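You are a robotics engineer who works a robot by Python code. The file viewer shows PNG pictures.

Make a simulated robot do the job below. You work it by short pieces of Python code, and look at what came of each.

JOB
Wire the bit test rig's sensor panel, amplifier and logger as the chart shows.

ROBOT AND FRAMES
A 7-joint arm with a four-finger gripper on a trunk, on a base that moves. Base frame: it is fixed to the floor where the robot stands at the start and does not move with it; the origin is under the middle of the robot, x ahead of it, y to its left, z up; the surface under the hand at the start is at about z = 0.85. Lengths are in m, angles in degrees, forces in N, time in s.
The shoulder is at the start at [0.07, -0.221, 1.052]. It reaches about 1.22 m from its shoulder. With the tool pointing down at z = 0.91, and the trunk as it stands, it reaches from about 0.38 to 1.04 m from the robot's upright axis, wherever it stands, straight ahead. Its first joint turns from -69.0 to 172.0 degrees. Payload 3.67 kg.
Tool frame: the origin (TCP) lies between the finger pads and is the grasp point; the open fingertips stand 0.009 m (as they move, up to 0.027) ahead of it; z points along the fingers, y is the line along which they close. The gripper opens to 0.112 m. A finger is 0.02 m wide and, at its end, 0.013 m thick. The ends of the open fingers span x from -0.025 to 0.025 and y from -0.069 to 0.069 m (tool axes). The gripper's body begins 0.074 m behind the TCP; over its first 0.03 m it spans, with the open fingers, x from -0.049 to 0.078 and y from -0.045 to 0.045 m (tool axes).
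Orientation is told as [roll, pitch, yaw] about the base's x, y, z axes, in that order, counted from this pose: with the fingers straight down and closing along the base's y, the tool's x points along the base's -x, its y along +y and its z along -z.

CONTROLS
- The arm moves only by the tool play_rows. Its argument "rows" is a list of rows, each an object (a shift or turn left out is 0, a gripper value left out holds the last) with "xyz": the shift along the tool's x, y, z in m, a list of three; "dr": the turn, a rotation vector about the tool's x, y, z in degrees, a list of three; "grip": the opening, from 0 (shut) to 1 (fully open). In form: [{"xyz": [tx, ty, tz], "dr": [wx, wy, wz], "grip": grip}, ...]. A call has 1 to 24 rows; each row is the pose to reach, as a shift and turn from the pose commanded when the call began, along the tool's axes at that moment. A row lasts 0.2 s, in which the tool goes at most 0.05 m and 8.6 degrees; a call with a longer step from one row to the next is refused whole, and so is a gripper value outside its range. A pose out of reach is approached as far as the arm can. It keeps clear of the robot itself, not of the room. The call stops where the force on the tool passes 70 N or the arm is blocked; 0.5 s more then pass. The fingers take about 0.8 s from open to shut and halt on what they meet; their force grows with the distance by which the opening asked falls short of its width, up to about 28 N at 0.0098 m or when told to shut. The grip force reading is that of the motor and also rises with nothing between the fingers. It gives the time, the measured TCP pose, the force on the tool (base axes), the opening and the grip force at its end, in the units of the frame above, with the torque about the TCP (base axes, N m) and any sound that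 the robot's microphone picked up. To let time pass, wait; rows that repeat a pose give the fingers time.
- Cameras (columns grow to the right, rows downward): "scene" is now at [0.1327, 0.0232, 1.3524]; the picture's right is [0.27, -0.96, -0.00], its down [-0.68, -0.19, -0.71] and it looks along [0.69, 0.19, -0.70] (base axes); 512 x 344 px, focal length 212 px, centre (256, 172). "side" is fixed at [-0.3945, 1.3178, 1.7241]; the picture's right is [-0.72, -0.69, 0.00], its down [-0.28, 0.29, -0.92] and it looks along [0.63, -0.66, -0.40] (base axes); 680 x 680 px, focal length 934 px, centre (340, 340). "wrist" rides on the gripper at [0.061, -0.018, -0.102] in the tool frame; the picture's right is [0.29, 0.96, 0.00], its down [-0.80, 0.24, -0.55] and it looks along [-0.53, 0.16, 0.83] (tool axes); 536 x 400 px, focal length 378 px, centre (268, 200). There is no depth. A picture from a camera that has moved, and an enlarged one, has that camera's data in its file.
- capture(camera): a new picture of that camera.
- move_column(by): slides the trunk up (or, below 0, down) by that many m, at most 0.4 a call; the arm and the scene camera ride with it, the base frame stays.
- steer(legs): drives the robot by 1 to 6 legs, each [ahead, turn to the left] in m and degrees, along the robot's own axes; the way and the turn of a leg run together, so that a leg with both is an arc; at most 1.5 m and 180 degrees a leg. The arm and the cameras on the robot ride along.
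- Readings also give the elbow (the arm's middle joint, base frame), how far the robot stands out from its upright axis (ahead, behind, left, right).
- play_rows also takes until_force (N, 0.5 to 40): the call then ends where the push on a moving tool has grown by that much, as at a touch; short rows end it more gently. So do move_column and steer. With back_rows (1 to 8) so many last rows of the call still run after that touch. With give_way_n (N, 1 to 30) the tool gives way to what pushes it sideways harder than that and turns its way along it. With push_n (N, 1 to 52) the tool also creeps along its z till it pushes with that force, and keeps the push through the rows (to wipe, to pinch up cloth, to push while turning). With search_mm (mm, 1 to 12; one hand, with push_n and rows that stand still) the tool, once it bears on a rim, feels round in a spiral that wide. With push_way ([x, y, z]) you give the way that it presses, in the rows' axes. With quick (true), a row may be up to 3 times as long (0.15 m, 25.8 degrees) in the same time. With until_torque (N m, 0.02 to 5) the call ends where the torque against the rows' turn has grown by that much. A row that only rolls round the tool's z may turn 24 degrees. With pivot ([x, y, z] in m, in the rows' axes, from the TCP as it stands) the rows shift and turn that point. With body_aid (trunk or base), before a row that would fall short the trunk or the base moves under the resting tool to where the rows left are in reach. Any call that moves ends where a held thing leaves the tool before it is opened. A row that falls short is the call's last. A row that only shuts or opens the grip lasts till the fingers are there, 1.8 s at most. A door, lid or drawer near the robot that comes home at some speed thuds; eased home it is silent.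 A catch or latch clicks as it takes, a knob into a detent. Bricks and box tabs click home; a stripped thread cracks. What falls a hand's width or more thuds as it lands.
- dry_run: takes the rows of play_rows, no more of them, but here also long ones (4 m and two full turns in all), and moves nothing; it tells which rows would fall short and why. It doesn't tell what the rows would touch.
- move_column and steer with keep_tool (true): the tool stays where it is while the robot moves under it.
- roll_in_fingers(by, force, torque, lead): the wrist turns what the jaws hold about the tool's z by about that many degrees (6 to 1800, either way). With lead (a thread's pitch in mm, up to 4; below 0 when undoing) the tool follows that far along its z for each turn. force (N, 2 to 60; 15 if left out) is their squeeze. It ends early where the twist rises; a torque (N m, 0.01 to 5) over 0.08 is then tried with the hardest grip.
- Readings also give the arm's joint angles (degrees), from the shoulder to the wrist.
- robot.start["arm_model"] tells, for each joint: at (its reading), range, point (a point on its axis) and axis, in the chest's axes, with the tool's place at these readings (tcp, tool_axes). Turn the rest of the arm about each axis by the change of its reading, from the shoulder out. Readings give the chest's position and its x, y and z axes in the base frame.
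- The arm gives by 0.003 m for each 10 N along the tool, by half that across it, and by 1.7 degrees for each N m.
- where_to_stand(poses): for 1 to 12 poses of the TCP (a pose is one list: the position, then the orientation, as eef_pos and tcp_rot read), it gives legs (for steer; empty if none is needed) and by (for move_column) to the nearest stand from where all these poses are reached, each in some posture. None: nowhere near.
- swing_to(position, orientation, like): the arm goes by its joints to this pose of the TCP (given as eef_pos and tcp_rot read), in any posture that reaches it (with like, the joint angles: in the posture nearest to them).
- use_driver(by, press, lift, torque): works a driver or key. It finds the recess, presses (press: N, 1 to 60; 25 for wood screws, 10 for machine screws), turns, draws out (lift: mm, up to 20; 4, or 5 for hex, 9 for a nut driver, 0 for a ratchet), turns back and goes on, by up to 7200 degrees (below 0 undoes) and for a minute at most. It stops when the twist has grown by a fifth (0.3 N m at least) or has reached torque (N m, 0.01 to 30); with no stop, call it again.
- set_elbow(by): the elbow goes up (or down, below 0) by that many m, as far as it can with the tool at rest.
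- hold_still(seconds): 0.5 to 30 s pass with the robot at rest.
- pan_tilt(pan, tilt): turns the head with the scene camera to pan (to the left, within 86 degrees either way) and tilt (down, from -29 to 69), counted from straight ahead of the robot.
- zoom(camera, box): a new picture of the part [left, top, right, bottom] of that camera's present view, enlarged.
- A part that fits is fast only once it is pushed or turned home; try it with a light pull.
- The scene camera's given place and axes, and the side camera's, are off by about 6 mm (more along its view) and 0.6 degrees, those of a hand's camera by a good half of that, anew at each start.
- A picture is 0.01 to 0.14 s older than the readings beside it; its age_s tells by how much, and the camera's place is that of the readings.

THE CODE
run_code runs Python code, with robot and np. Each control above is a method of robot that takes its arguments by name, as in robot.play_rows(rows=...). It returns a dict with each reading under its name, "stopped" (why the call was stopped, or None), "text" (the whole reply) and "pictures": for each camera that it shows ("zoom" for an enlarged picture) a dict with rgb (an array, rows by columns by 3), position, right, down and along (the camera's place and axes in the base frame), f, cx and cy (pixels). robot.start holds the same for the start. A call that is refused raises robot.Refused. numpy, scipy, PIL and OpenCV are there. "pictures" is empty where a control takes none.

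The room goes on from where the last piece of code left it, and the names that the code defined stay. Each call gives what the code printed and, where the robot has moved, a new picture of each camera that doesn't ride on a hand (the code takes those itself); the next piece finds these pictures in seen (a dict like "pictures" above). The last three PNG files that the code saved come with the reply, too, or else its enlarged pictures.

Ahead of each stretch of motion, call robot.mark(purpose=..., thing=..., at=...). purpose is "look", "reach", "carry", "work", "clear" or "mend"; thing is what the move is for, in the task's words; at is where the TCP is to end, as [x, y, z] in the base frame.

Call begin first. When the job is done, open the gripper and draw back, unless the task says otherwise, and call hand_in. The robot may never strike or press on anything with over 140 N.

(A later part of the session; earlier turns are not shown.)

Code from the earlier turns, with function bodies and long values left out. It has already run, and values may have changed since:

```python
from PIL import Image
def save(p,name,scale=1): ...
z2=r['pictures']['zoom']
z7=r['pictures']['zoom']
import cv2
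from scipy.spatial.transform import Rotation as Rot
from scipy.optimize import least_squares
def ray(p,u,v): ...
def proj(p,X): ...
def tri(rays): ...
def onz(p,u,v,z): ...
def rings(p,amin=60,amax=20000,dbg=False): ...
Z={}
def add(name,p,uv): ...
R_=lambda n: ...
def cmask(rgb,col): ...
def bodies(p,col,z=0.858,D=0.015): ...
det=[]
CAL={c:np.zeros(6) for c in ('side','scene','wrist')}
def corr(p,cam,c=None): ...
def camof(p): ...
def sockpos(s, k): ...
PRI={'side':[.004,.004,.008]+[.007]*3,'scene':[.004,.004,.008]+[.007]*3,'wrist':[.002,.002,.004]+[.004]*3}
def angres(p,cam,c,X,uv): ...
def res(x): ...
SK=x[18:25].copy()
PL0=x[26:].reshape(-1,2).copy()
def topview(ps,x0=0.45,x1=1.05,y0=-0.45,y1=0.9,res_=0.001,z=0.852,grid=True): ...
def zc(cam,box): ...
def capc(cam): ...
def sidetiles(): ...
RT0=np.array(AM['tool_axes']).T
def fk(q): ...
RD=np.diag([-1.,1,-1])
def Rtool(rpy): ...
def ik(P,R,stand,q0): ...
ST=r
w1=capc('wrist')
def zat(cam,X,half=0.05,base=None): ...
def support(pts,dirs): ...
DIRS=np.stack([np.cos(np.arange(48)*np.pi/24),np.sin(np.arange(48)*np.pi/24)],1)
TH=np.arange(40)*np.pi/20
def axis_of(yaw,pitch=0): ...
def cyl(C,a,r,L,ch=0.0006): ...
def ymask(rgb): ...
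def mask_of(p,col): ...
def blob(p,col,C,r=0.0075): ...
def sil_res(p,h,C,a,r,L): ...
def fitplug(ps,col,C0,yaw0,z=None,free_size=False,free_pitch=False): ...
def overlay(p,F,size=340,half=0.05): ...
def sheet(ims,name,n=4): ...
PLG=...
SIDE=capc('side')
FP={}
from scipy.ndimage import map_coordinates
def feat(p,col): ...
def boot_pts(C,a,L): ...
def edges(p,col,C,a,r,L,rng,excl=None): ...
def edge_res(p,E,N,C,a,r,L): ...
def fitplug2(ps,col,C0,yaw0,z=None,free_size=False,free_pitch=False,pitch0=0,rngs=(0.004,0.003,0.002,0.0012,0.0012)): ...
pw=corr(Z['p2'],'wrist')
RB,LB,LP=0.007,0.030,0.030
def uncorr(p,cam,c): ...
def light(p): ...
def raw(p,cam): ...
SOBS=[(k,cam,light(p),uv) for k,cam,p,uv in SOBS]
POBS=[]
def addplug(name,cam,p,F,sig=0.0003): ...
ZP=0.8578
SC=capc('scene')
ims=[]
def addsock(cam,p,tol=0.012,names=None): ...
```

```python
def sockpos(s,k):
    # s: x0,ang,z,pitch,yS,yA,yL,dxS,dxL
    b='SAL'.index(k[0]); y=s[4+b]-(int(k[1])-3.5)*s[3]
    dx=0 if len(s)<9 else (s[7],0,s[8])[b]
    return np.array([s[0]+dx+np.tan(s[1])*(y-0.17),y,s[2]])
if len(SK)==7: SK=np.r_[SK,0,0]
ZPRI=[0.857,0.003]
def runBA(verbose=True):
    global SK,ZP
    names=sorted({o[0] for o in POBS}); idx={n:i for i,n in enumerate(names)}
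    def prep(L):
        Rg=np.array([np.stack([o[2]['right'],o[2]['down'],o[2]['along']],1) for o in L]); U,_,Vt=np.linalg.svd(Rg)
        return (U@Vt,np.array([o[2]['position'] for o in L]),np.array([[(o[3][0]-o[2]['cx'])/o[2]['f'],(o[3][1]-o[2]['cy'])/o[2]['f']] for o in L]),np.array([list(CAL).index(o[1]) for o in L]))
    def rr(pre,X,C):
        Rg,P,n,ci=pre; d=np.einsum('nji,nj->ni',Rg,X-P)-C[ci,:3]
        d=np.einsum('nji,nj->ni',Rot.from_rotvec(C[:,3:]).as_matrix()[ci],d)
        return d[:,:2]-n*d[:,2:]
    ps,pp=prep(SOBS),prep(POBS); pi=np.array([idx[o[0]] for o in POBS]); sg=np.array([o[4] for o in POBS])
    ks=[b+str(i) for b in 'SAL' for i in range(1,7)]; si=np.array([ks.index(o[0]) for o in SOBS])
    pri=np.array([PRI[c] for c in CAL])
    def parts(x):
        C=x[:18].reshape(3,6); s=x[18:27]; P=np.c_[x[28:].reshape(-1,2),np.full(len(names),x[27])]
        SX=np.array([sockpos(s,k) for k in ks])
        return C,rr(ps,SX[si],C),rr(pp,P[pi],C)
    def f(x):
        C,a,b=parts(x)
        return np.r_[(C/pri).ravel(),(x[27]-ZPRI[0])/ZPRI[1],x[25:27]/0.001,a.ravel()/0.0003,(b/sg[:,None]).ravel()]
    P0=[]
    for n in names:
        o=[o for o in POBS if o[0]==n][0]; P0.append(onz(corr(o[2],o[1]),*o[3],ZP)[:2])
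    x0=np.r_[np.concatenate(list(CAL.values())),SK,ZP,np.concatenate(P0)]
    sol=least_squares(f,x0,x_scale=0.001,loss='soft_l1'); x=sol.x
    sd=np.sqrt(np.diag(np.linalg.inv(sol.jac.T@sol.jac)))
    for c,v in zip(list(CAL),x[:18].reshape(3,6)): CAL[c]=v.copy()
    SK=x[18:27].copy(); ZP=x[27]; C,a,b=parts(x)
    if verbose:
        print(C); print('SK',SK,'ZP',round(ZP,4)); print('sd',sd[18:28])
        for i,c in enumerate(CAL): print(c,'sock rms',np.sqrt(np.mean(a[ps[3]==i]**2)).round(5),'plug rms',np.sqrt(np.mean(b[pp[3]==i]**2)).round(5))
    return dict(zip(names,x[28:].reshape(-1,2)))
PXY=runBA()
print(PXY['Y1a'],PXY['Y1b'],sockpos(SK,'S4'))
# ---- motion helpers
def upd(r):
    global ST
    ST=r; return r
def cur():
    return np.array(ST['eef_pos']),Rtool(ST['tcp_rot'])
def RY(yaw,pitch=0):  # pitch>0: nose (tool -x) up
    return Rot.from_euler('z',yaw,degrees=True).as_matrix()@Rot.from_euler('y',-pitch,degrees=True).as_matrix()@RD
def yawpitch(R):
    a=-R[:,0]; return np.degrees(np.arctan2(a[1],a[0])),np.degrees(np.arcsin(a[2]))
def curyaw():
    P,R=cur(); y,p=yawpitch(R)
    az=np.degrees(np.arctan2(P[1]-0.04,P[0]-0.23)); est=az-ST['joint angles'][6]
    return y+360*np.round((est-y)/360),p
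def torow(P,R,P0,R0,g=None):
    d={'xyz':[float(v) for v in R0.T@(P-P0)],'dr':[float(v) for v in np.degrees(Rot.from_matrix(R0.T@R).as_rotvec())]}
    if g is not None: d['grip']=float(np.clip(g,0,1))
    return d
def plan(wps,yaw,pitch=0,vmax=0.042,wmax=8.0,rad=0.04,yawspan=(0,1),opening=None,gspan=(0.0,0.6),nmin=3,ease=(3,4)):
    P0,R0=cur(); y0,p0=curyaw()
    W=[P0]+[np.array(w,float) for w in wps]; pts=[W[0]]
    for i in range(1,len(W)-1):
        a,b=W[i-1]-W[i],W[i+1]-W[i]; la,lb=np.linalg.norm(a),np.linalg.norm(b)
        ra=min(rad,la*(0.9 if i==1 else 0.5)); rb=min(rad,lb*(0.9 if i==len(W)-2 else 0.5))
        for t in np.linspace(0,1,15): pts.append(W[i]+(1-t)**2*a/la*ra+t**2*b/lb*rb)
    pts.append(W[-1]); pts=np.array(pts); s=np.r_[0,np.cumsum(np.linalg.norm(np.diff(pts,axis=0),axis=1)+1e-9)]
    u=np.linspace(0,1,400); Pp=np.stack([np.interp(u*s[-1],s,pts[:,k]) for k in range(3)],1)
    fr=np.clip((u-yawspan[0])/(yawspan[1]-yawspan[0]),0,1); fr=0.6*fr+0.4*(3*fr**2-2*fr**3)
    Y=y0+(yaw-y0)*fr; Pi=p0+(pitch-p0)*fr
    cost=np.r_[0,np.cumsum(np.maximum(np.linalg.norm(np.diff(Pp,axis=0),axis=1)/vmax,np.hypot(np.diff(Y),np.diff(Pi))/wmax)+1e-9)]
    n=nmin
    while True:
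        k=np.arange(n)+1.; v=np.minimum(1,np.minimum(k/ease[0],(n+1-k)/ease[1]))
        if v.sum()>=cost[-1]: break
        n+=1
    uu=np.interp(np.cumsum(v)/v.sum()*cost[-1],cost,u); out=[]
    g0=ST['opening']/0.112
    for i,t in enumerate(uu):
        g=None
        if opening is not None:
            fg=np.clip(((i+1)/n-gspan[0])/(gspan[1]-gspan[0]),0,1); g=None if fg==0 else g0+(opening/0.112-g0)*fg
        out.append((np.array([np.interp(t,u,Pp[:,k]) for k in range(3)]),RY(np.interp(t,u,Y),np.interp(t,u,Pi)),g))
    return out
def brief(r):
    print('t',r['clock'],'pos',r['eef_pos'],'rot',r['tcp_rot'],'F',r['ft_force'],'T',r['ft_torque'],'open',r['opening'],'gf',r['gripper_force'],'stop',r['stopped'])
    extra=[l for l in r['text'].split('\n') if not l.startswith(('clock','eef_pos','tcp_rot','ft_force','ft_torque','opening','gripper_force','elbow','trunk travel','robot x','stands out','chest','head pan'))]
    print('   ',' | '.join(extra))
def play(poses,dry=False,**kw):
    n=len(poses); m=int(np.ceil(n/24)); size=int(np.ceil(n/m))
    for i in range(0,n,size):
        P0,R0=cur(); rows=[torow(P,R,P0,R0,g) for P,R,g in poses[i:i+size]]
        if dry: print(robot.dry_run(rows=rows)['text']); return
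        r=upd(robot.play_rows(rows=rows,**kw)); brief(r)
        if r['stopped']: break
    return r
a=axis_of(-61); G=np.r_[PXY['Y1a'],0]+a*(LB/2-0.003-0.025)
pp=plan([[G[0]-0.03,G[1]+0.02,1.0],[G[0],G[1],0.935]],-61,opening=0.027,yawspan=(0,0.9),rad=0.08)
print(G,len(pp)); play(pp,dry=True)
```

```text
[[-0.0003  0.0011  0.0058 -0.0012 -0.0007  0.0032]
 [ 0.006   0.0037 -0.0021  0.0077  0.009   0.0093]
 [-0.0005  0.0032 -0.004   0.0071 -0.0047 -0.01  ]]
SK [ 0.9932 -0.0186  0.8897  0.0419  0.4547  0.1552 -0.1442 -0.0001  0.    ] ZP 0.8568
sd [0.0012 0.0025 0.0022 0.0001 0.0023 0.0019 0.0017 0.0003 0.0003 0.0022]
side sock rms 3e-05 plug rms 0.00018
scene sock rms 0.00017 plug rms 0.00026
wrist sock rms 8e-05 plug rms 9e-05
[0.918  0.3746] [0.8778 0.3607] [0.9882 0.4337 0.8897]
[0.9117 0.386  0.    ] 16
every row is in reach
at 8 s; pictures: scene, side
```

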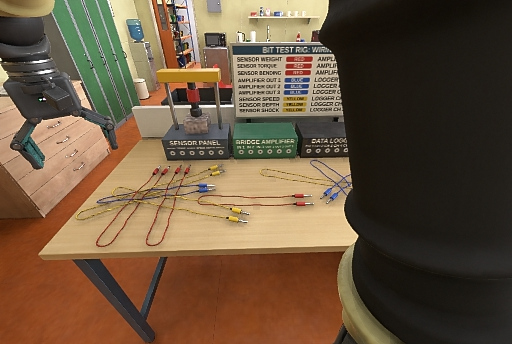

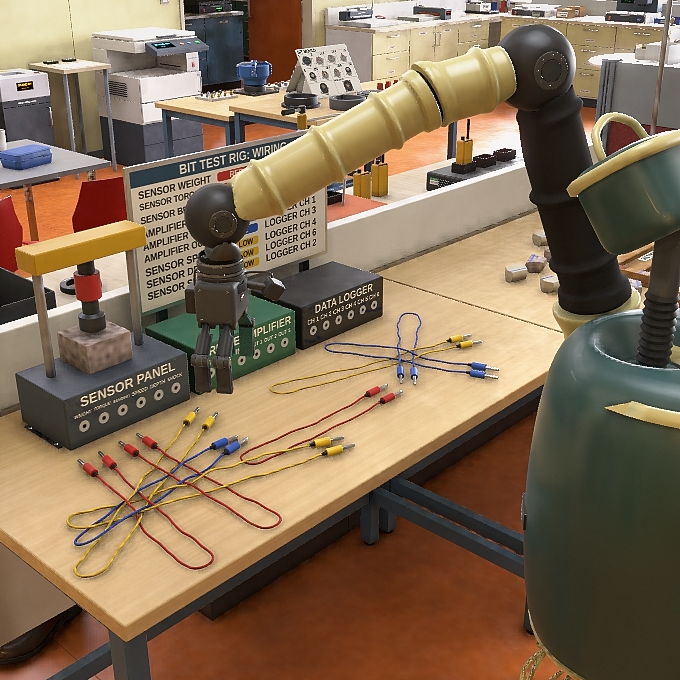

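```python
a2,a7=corr(z2,'side'),corr(z7,'scene')
for n,s,c in [('block FL',(262,208),(227,68)),('block FR',(409,155),(416,80)),('box FL',(185,393),(35,219)),('box FR',(600,232),(570,272))]:
    print(n,*tri([ray(a2,*s),ray(a7,c[0]/2,c[1]/2)]))
pb=zc('side',[5,200,165,360]); save(pb,'a.png'); pc=zc('scene',[140,55,260,135]); save(pc,'b.png',2)
```

```text
block FL [1.042  0.5027 1.0132] [np.float64(0.000320409345905835), np.float64(0.00032040934590557465)]
block FR [1.0442 0.406  1.0146] [np.float64(0.0004618953467356444), np.float64(0.0004618953467353518)]
box FL [0.9868 0.5914 0.9527] [np.float64(0.0006875095254084372), np.float64(0.0006875095254086134)]
box FR [0.9933 0.3158 0.9529] [np.float64(0.000552784142731665), np.float64(0.0005527841427316046)]
at 8 s; pictures: a.png, b.png
```

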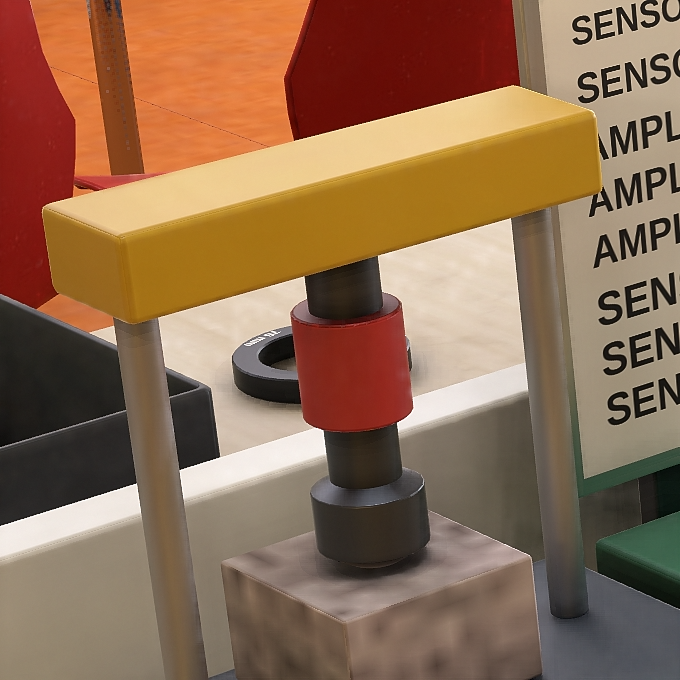

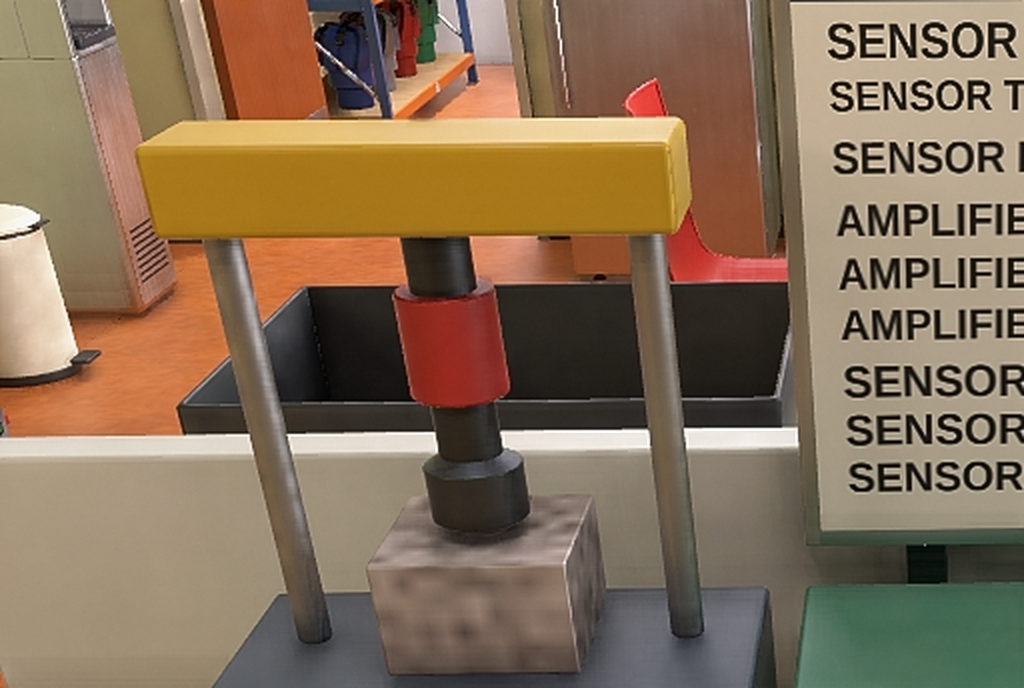

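```python
a=axis_of(-61); G=np.r_[PXY['Y1a'],0]-a*0.015
robot.mark(purpose='reach',thing='yellow lead, first plug (for SENSOR SPEED)',at=[G[0],G[1],0.878])
r=play(plan([[G[0]-0.03,G[1]+0.02,1.0],[G[0],G[1],0.92]],-61,opening=0.027,yawspan=(0,0.9),rad=0.08))
W=capc('wrist'); save(W,'a.png',2)
P,R=cur(); ps=zat('side',P,0.07,base=SIDE); save(ps,'b.png',1.3); pc=zat('scene',P,0.07); save(pc,'c.png',2)
```

```text
t 12.1 pos [0.9111, 0.3879, 0.922] rot [-0.2, 0.0, -61.0] F [0.3, 0.1, 0.0] T [-0.01, -0.01, 0.0] open 0.0273 gf 0.0 stop None
    joint angles: [137.8, -2.7, -14.6, 88.5, 15.0, -51.8, 77.2] | joints allow a turn about the tool's z of: [100.0, -300.0]
at 12 s; pictures: scene, side, a.png, b.png, c.png
```

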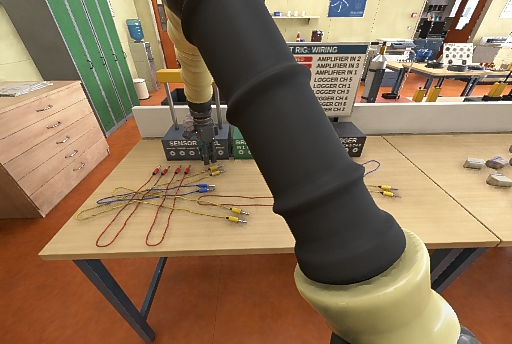

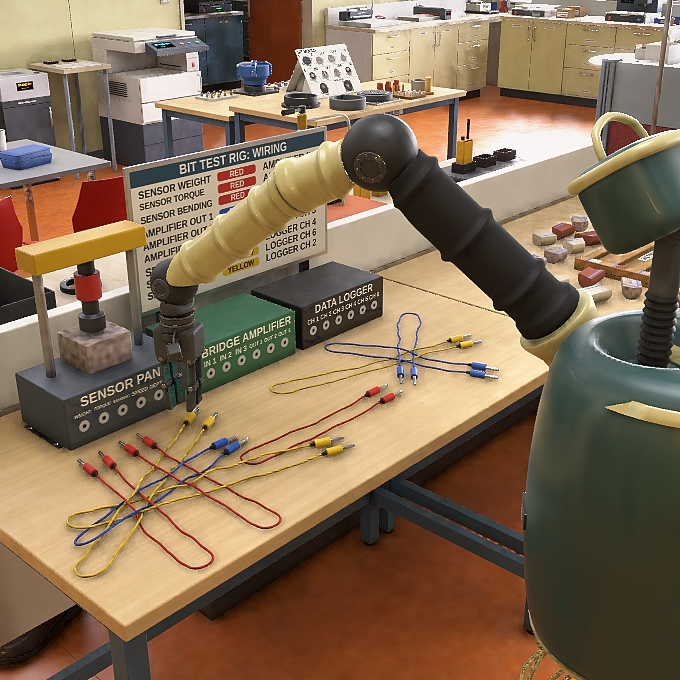

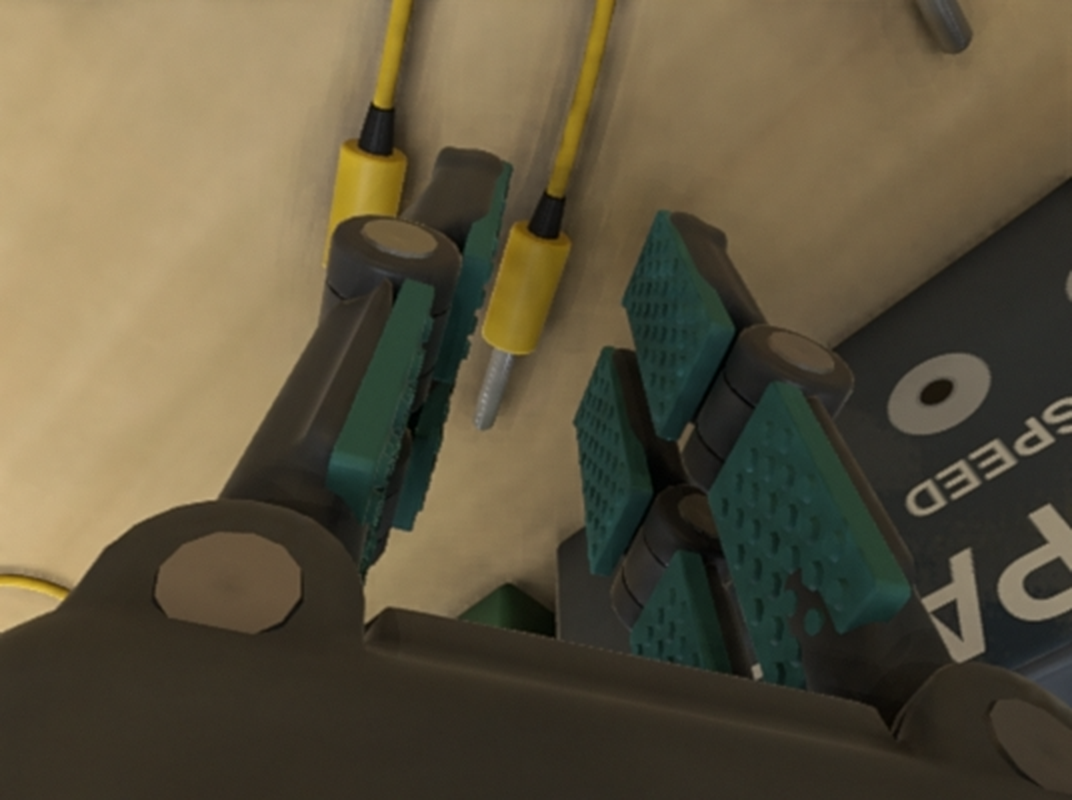

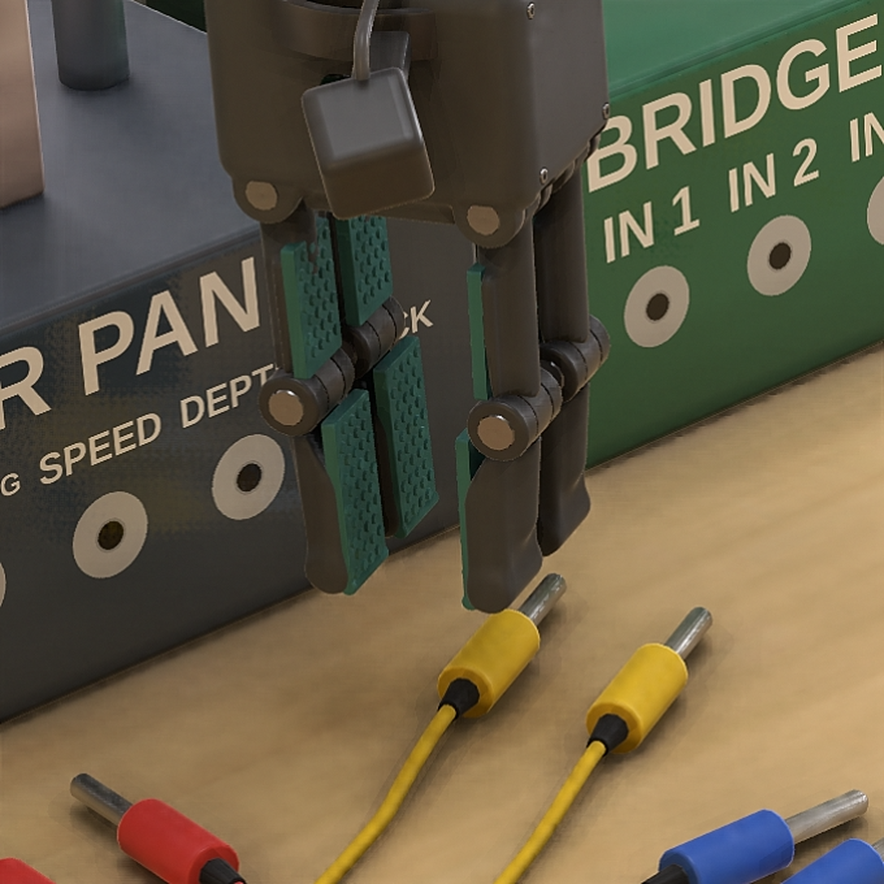

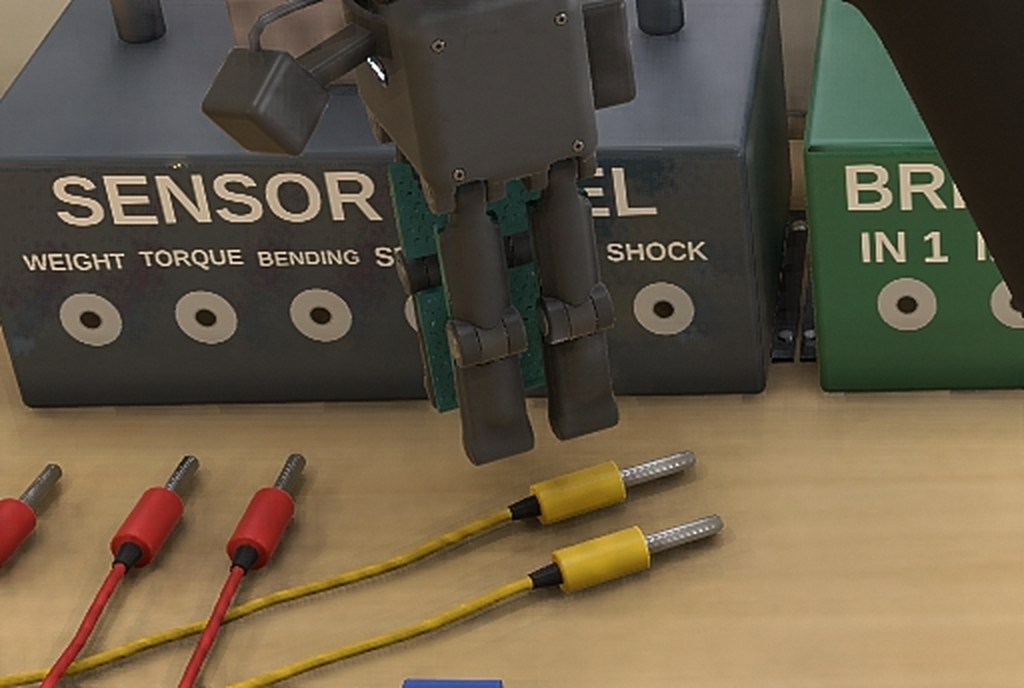

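```python
C=np.r_[PXY['Y1a'],ZP]
pw=zat('wrist',C+axis_of(-61)*0.01,0.04,base=W)
F=fitplug2([pw],'y',C,-61,z=ZP); print(F['C'],F['yaw'],F['rms'],F['n'])
addplug('Y1a','wrist',pw,F,0.0002)
addsock('wrist',zat('wrist',sockpos(SK,'S4'),0.025,base=W)); print()
PXY=runBA(); print(PXY['Y1a'])
q1=zc('wrist',[170,60,400,300]); save(q1,'a.png',2.4)
q2=zat('side',P+[0,0,-0.01],0.03,base=SIDE); save(q2,'b.png',1.5)
sheet([overlay(pw,F,500,0.04)],'c.png',1)
POSE1=cur()
```

```text
[0.9175 0.3732 0.8568] -61.712986928344336 0.061947210343249105 [79]
    S4 2.2 23.5;
[[ 0.0027  0.0017  0.0091 -0.0009 -0.0018  0.0028]
 [ 0.0072  0.0041 -0.0017  0.0078  0.0084  0.0083]
 [-0.0001  0.0032 -0.0045  0.0081 -0.0062 -0.0114]]
SK [ 0.9923 -0.0201  0.8898  0.0419  0.4535  0.1546 -0.1444 -0.0001  0.    ] ZP 0.857
sd [0.0007 0.0017 0.002  0.0001 0.0009 0.0007 0.0007 0.0003 0.0003 0.002 ]
side sock rms 4e-05 plug rms 0.00017
scene sock rms 0.00016 plug rms 0.00027
wrist sock rms 0.00011 plug rms 9e-05
[0.9172 0.3735]
at 12 s; pictures: a.png, b.png, c.png
```

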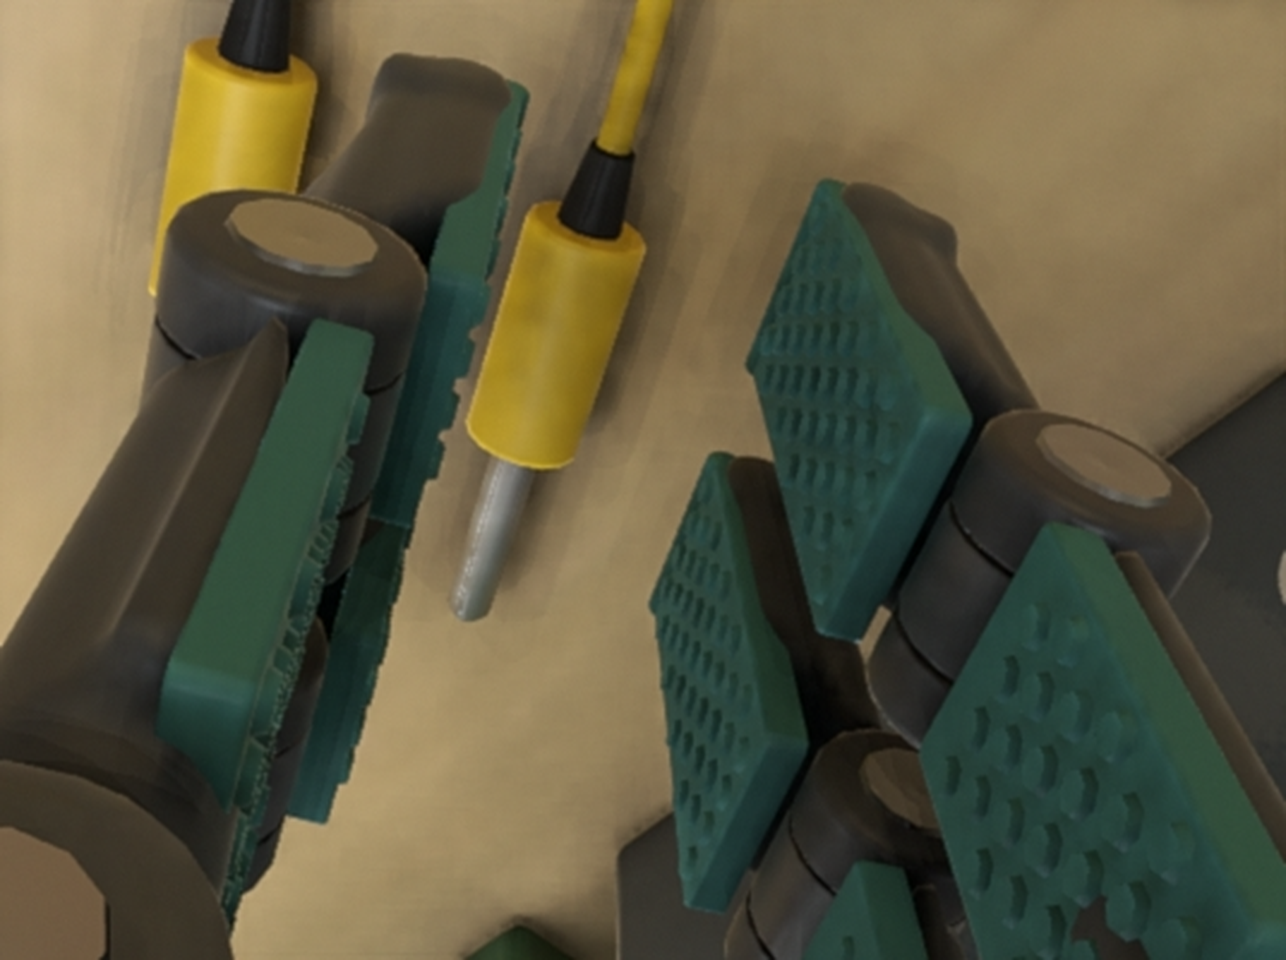

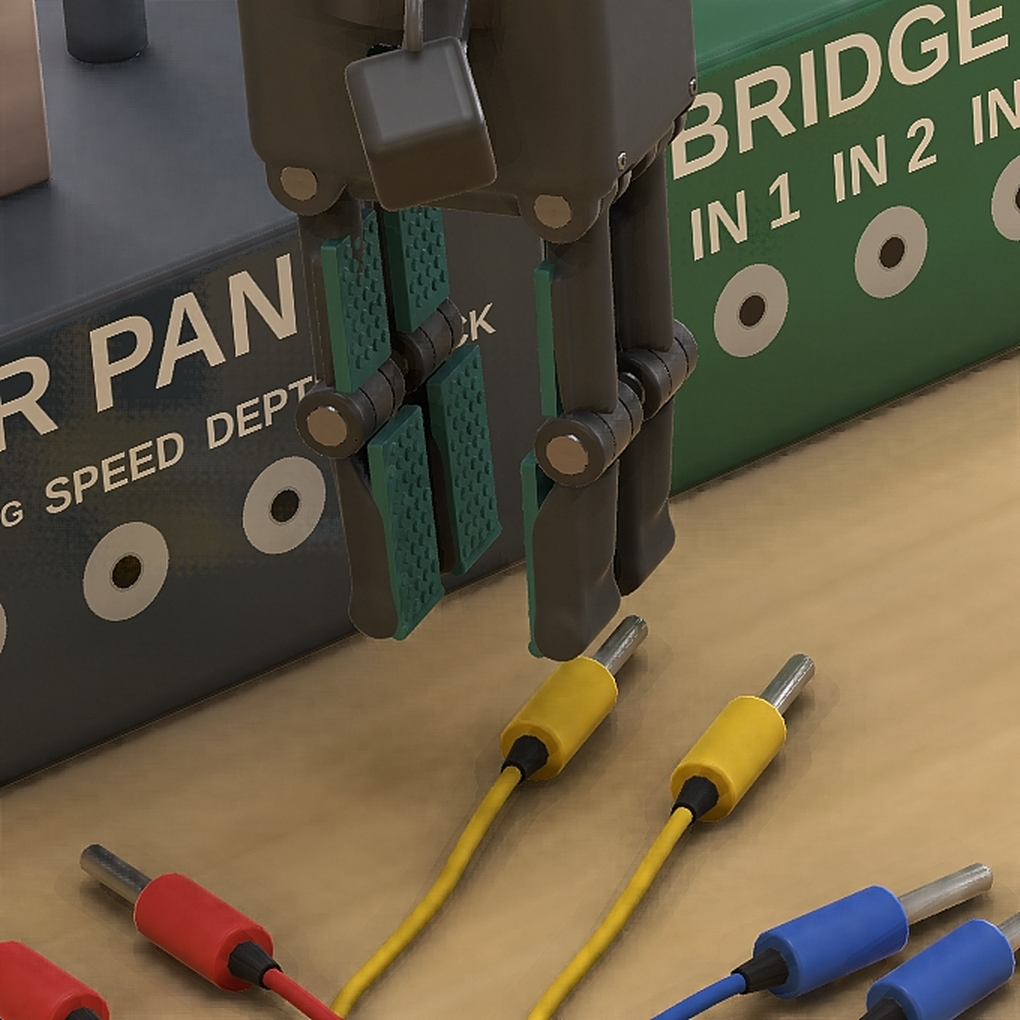

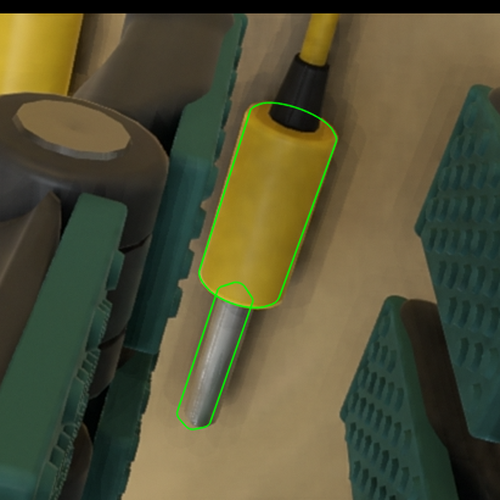

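```python
P,R=POSE1
FF={'kp':((1105,464),(327,427)),'km':((302,235),(566,455)),'p1':((820,181),(402,639)),'p2':((746,368),(444,594)),'p3':((710,453),(462,571)),'p4':((650,607),(501,533)),'m1':((528,88),(529,653))}
for k,(a,b) in FF.items():
    X,e=tri([ray(q1,a[0]/2.4,a[1]/2.4),ray(q2,b[0]/1.5,b[1]/1.5)]); print(k,R.T@(X-P),round(e[0]*2,5))
```

```text
kp [ 0.0255  0.0259 -0.0213] 0.0002
km [ 0.025  -0.0271 -0.0211] 0.00022
p1 [0.0236 0.0137 0.0277] 0.00087
p2 [0.0041 0.0133 0.0269] 4e-05
p3 [-0.0054  0.0132  0.0263] 0.0003
p4 [-0.0261  0.0137  0.0276] 0.00014
m1 [ 0.0237 -0.0145  0.0273] 0.0001
at 12 s; pictures: none, as the robot has not moved
```

```python
def ramp(P1,R1,n,g=None):
    P0,R0=cur(); k=np.arange(n)+1.; v=np.minimum(1,np.minimum(k/2,(n+1-k)/2.5)); t=np.cumsum(v)/v.sum()
    rv=Rot.from_matrix(R0.T@R1).as_rotvec()
    return [(P0+(P1-P0)*s,R0@Rot.from_rotvec(rv*s).as_matrix(),g) for s in t]
def gpose(C,yaw,z=0.8785,side=0.0,back=0.015):
    R=RY(yaw); return np.r_[C[:2],z]-axis_of(yaw)*back+R[:,1]*(side+0.0004),R
Pg,Rg=gpose(PXY['Y1a'],-61.5)
robot.mark(purpose='reach',thing='yellow lead, first plug (for SENSOR SPEED)',at=list(Pg))
r=play(ramp(Pg,Rg,4)+[(Pg,Rg,None)])
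if not r['stopped'] and abs(r['ft_force'][2])<4:
    r=upd(robot.play_rows(rows=[{'grip':0.0}])); brief(r)
W=capc('wrist'); save(W,'a.png',2)
P,R=cur(); ps=zat('side',P,0.04,base=SIDE); save(ps,'b.png',1.3)
```

```text
t 13.2 pos [0.9084, 0.3873, 0.8782] rot [0.1, -0.2, -61.5] F [-0.2, -0.2, 1.1] T [0.01, -0.02, 0.04] open 0.0273 gf 0.1 stop None
    joint angles: [135.1, -2.6, -14.2, 89.7, 15.8, -47.6, 77.2] | joints allow a turn about the tool's z of: [110.0, -300.0]
t 13.8 pos [0.9103, 0.3869, 0.8769] rot [0.1, 0.0, -61.3] F [-1.3, -0.5, 1.7] T [0.02, 0.05, 0.05] open 0.0145 gf 28.0 stop None
    mean force: [-0.54, -0.08, 2.11] | joint angles: [135.1, -2.5, -14.2, 89.6, 15.8, -47.6, 77.1] | joints allow a turn about the tool's z of: [110.0, -300.0]
at 14 s; pictures: scene, side, a.png, b.png
```

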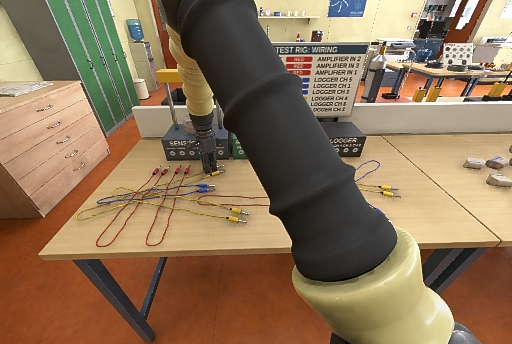

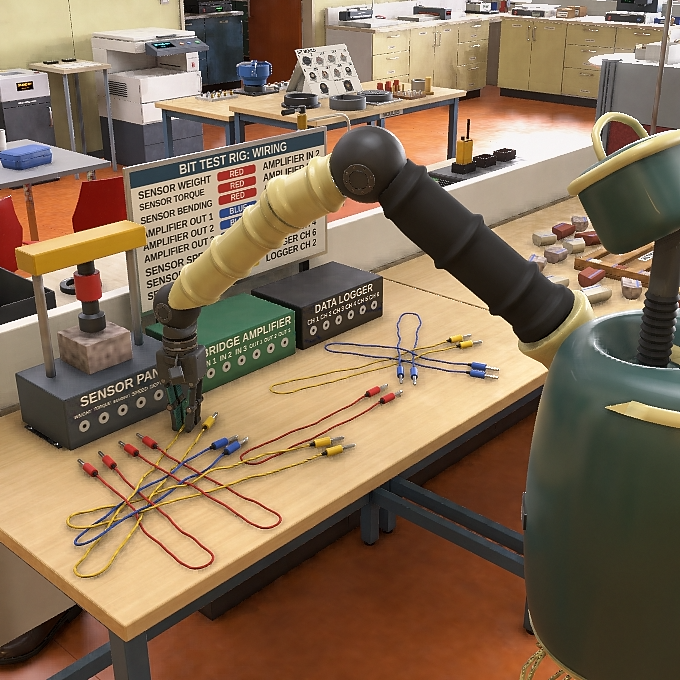

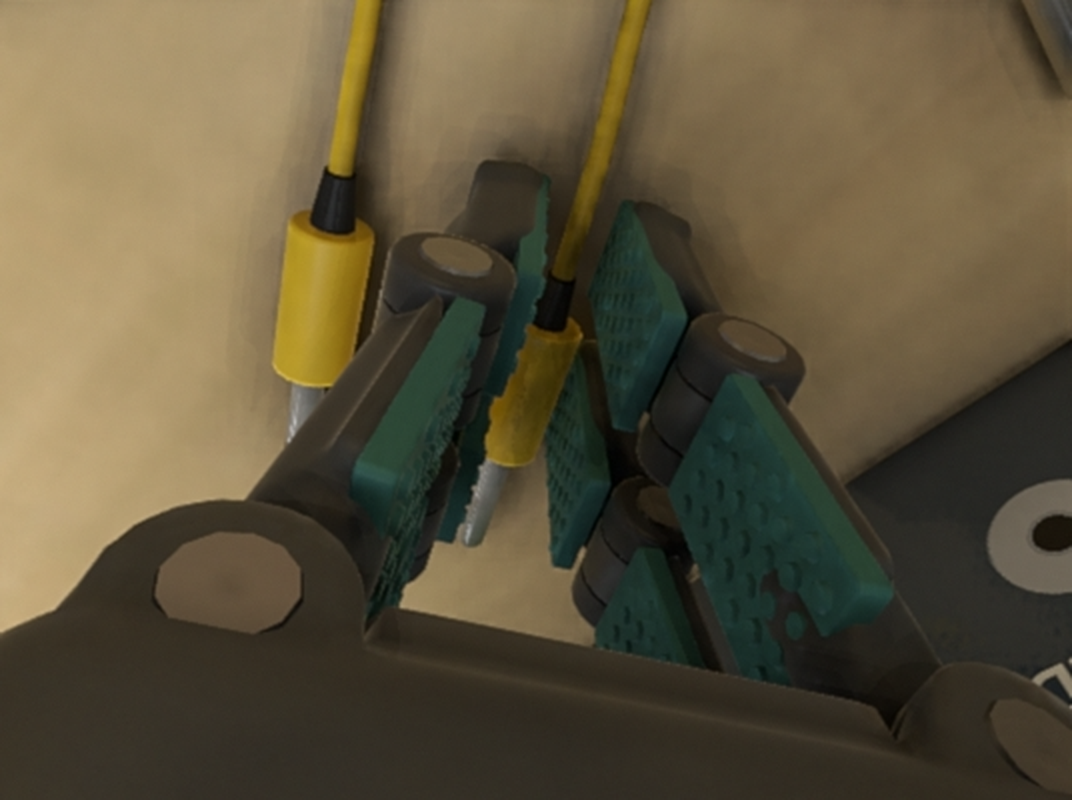

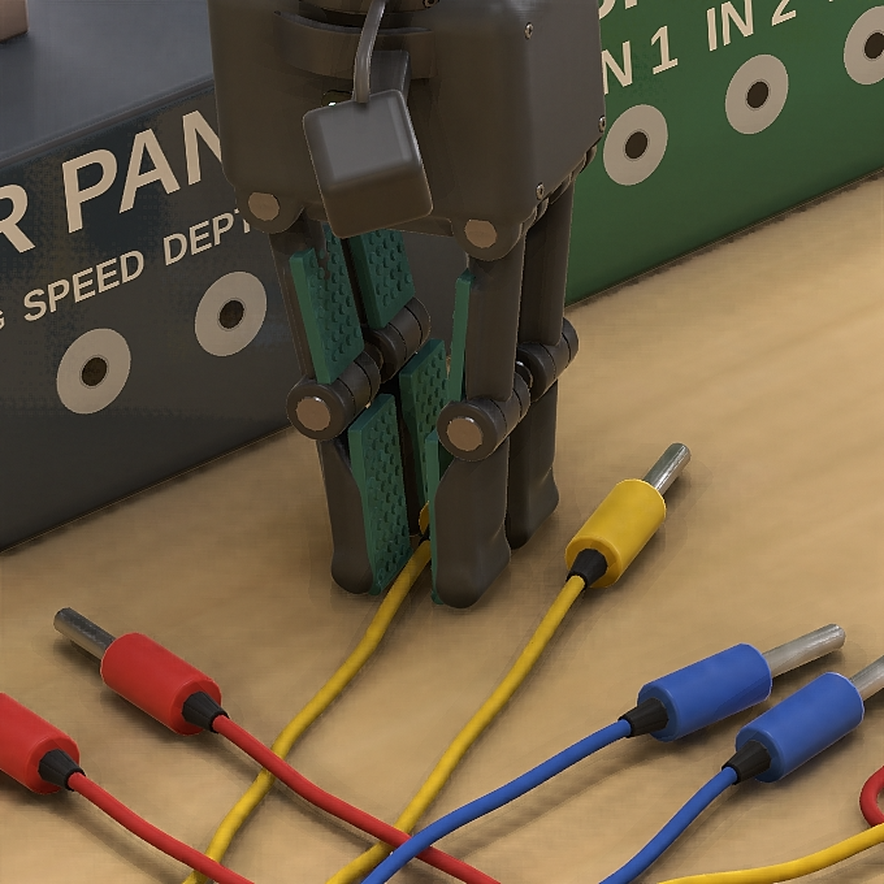

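```python
CMD=[np.array([0.9100,0.3867,0.8765]),RY(-61.4)]
def meas(): return np.array(ST['eef_pos']),Rtool(ST['tcp_rot'])
def cur(): return CMD[0].copy(),CMD[1].copy()
def sync():
    r=robot.capture(camera='wrist'); 
    if 'eef_pos' in r: upd(r)
    CMD[:]=meas()
def play(poses,dry=False,**kw):
    n=len(poses); m=int(np.ceil(n/24)); size=int(np.ceil(n/m))
    for i in range(0,n,size):
        P0,R0=cur(); rows=[torow(P,R,P0,R0,g) for P,R,g in poses[i:i+size]]
        if dry: print(robot.dry_run(rows=rows)['text']); return
        r=upd(robot.play_rows(rows=rows,**kw)); brief(r)
        CMD[:]=poses[i:i+size][-1][:2]
        if r['stopped'] or 'push_n' in kw: sync(); break
    return r
def nyaw(): return -np.degrees(np.arctan(SK[1]))
HAND=dict(C=np.array([-0.015,0,0.020]),pitch=0.0)   # sleeve centre in the tool frame, pitch of the pin in the tool (nose up +)
def inspose(k,gap):
    R=RY(nyaw(),-HAND['pitch']); a=axis_of(nyaw())
    return sockpos(SK,k)-a*(gap+LP+LB/2)-R@HAND['C'],R
Pi,Ri=inspose('S4',0.007)
robot.mark(purpose='carry',thing='yellow lead, first plug to SENSOR SPEED',at=list(inspose('S4',-0.03)[0]))
P,R=cur()
r=play(plan([[P[0]-0.003,P[1]+0.005,0.912],Pi-[0.008,0.002,-0.001],Pi],nyaw(),vmax=0.02,wmax=7,rad=0.02,yawspan=(0.15,0.9)))
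rc=robot.capture(camera='wrist'); print(rc.get('eef_pos'),rc.get('tcp_rot'),Pi)
W=capc('wrist'); save(W,'a.png',2)
ps=zat('side',sockpos(SK,'S4')-[0.03,0,0],0.04,base=SIDE); save(ps,'b.png',1.3)
```

```text
t 16.9 pos [0.9198, 0.4317, 0.9102] rot [-0.1, -0.3, 0.8] F [0.4, 0.7, -0.5] T [-0.01, -0.01, 0.0] open 0.0145 gf 27.6 stop None
    joint angles: [135.9, 5.5, -1.4, 83.8, -4.2, -51.9, 31.8] | joints allow a turn about the tool's z of: [170.0, -240.0]
None None [0.9199 0.4313 0.9098]
at 17 s; pictures: scene, side, a.png, b.png
```

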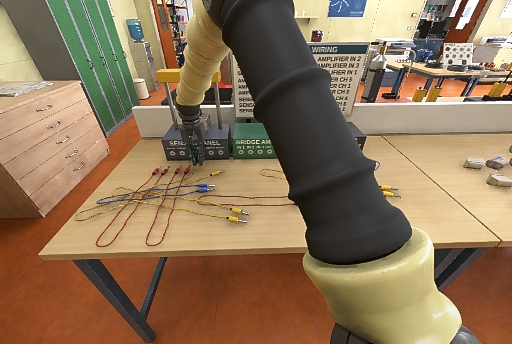

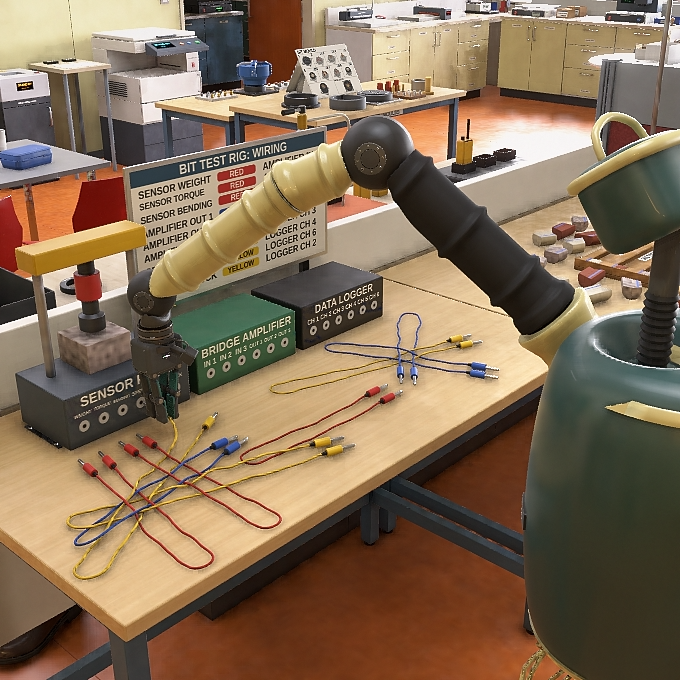

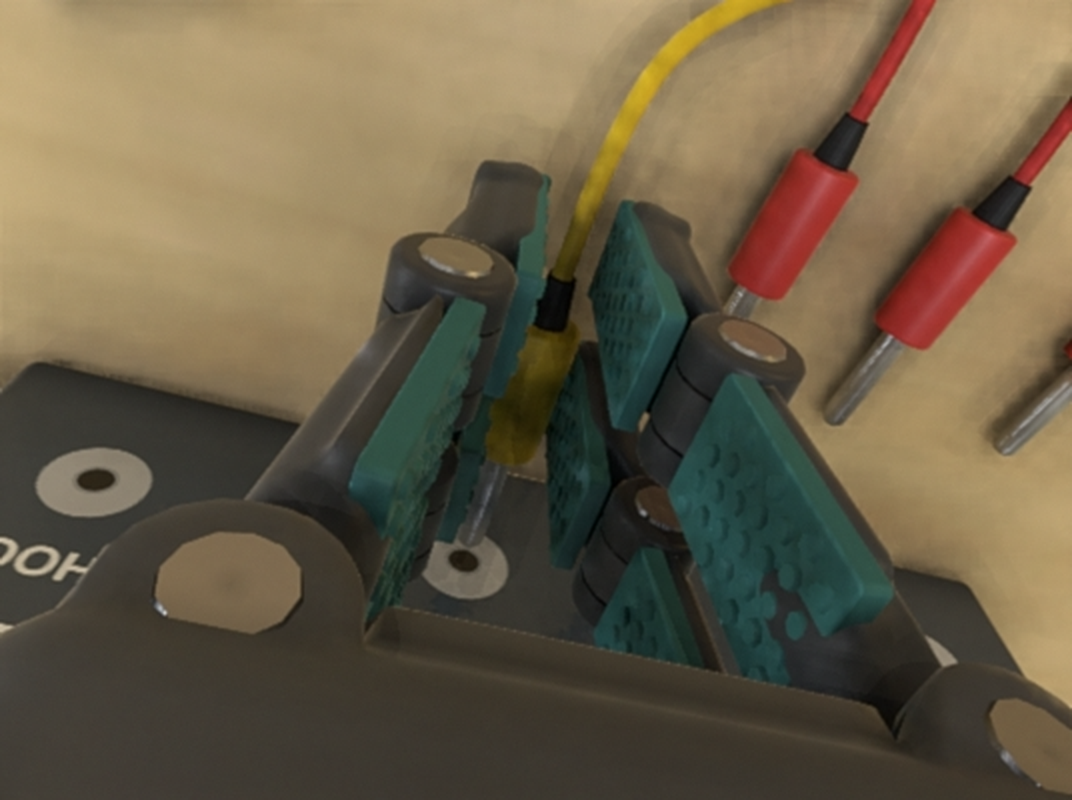

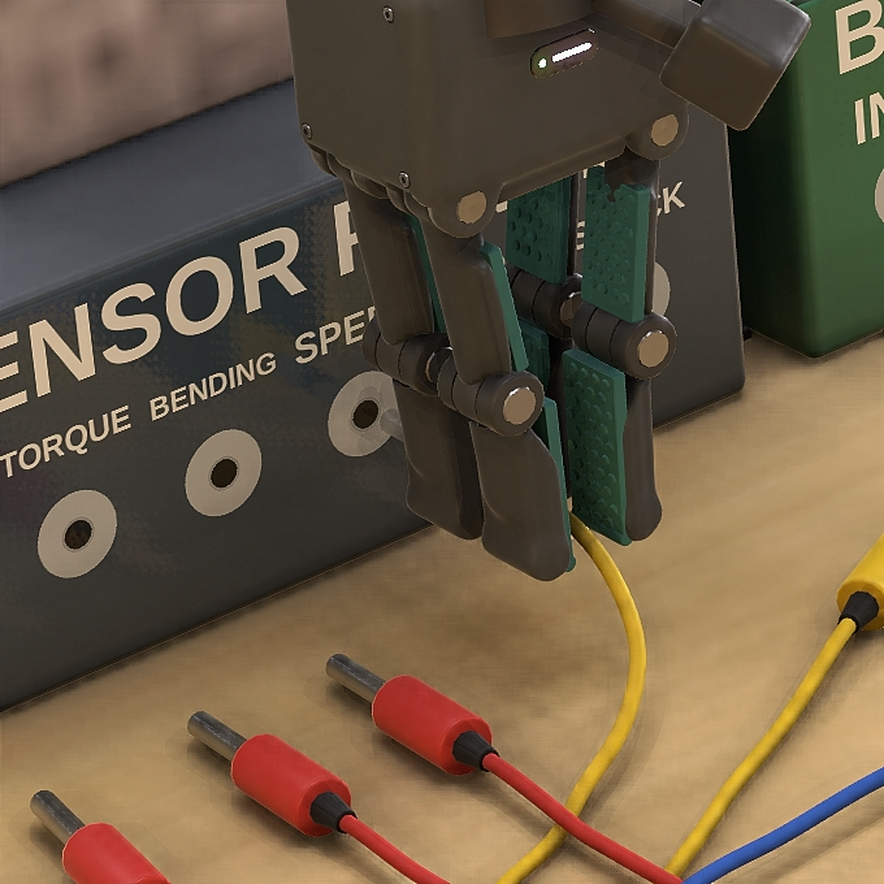

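```python
pw0=robot.start['pictures']['wrist']; Rc0=np.stack([pw0['right'],pw0['down'],pw0['along']],1)
Rt0=np.array(robot.start['chest axes']).T@RT0; U,_,Vt=np.linalg.svd(Rt0); Rt0=U@Vt
MNT=(Rt0.T@(pw0['position']-np.array(robot.start['eef_pos'])),Rt0.T@Rc0)
def toolpose():
    p=robot.capture(camera='wrist')['pictures']['wrist']; Rc=np.stack([p['right'],p['down'],p['along']],1)
    U,_,Vt=np.linalg.svd(Rc@MNT[1].T); R=U@Vt
    return p['position']-R@MNT[0],R
def sync(): CMD[:]=toolpose()
P,R=toolpose(); print(P,yawpitch(R),MNT[0])
for k in('S4','S6'): addsock('wrist',zat('wrist',sockpos(SK,k),0.02,base=W))
for n in('R2b','R2a'):
    C=np.r_[PXY[n],ZP]; pw=zat('wrist',C,0.04,base=W); F=fitplug2([pw],'r',C,-3,z=ZP); print(n,F['C'],PXY[n],F['yaw']); addplug(n,'wrist',pw,F,0.0003)
ZPRI=[0.857,0.0005]
PXY=runBA()
def drawheld(p,P,R,k=None,scale=2):
    im=cv2.resize(p['rgb'],None,fx=scale,fy=scale,interpolation=cv2.INTER_CUBIC)
    im=(255*(im/255.)**0.7).astype(np.uint8)
    C=P+R@HAND['C']; pit=np.radians(HAND['pitch']); a=R@np.array([-np.cos(pit),0,-np.sin(pit)])
    for pts in (cyl(C,a,RB,LB),cyl(C+a*(LB+LP)/2,a,0.003,LP,0.0015)):
        hull=cv2.convexHull(((proj(p,pts)*scale-0.5)*16).astype(np.int32)); cv2.polylines(im,[hull],True,(0,255,0),1,cv2.LINE_AA,4)
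    if k: cv2.drawMarker(im,tuple(int(v) for v in proj(p,sockpos(SK,k))*scale),(255,0,0),cv2.MARKER_CROSS,14,1)
    return im
Cc=P+R@HAND['C']
pw=zat('wrist',Cc+axis_of(1)*0.022,0.03); Image.fromarray(drawheld(pw,P,R,'S4')).save('a.png')
ps=zc('side',np.r_[proj(capc('side'),sockpos(SK,'S4'))-20,proj(capc('side'),sockpos(SK,'S4'))+20]); Image.fromarray(drawheld(ps,P,R,'S4',1)).save('b.png')
SIDE=capc('side')
```

```text
[0.9202 0.431  0.9082] (np.float64(0.8665380331604866), np.float64(0.15374866595305497)) [ 0.0629 -0.0183 -0.1041]
    S6 1.8 25.1;R2b [0.8978 0.4811 0.857 ] [0.8967 0.4802] -6.093446126764973
R2a [0.8983 0.5196 0.857 ] [0.8975 0.5196] -10.925402990644564
[[ 0.0027  0.001   0.0055 -0.0013 -0.002   0.0028]
 [ 0.0064  0.0043 -0.0024  0.0079  0.0083  0.0086]
 [ 0.0006  0.0024 -0.005   0.0069 -0.0064 -0.0109]]
SK [ 0.9925 -0.0198  0.8896  0.0419  0.4548  0.1554 -0.144  -0.0001  0.    ] ZP 0.8569
sd [0.0004 0.001  0.0005 0.     0.0004 0.0004 0.0004 0.0003 0.0003 0.0005]
side sock rms 4e-05 plug rms 0.00018
scene sock rms 0.00017 plug rms 0.00027
wrist sock rms 0.00021 plug rms 0.00017
at 17 s; pictures: a.png, b.png
```

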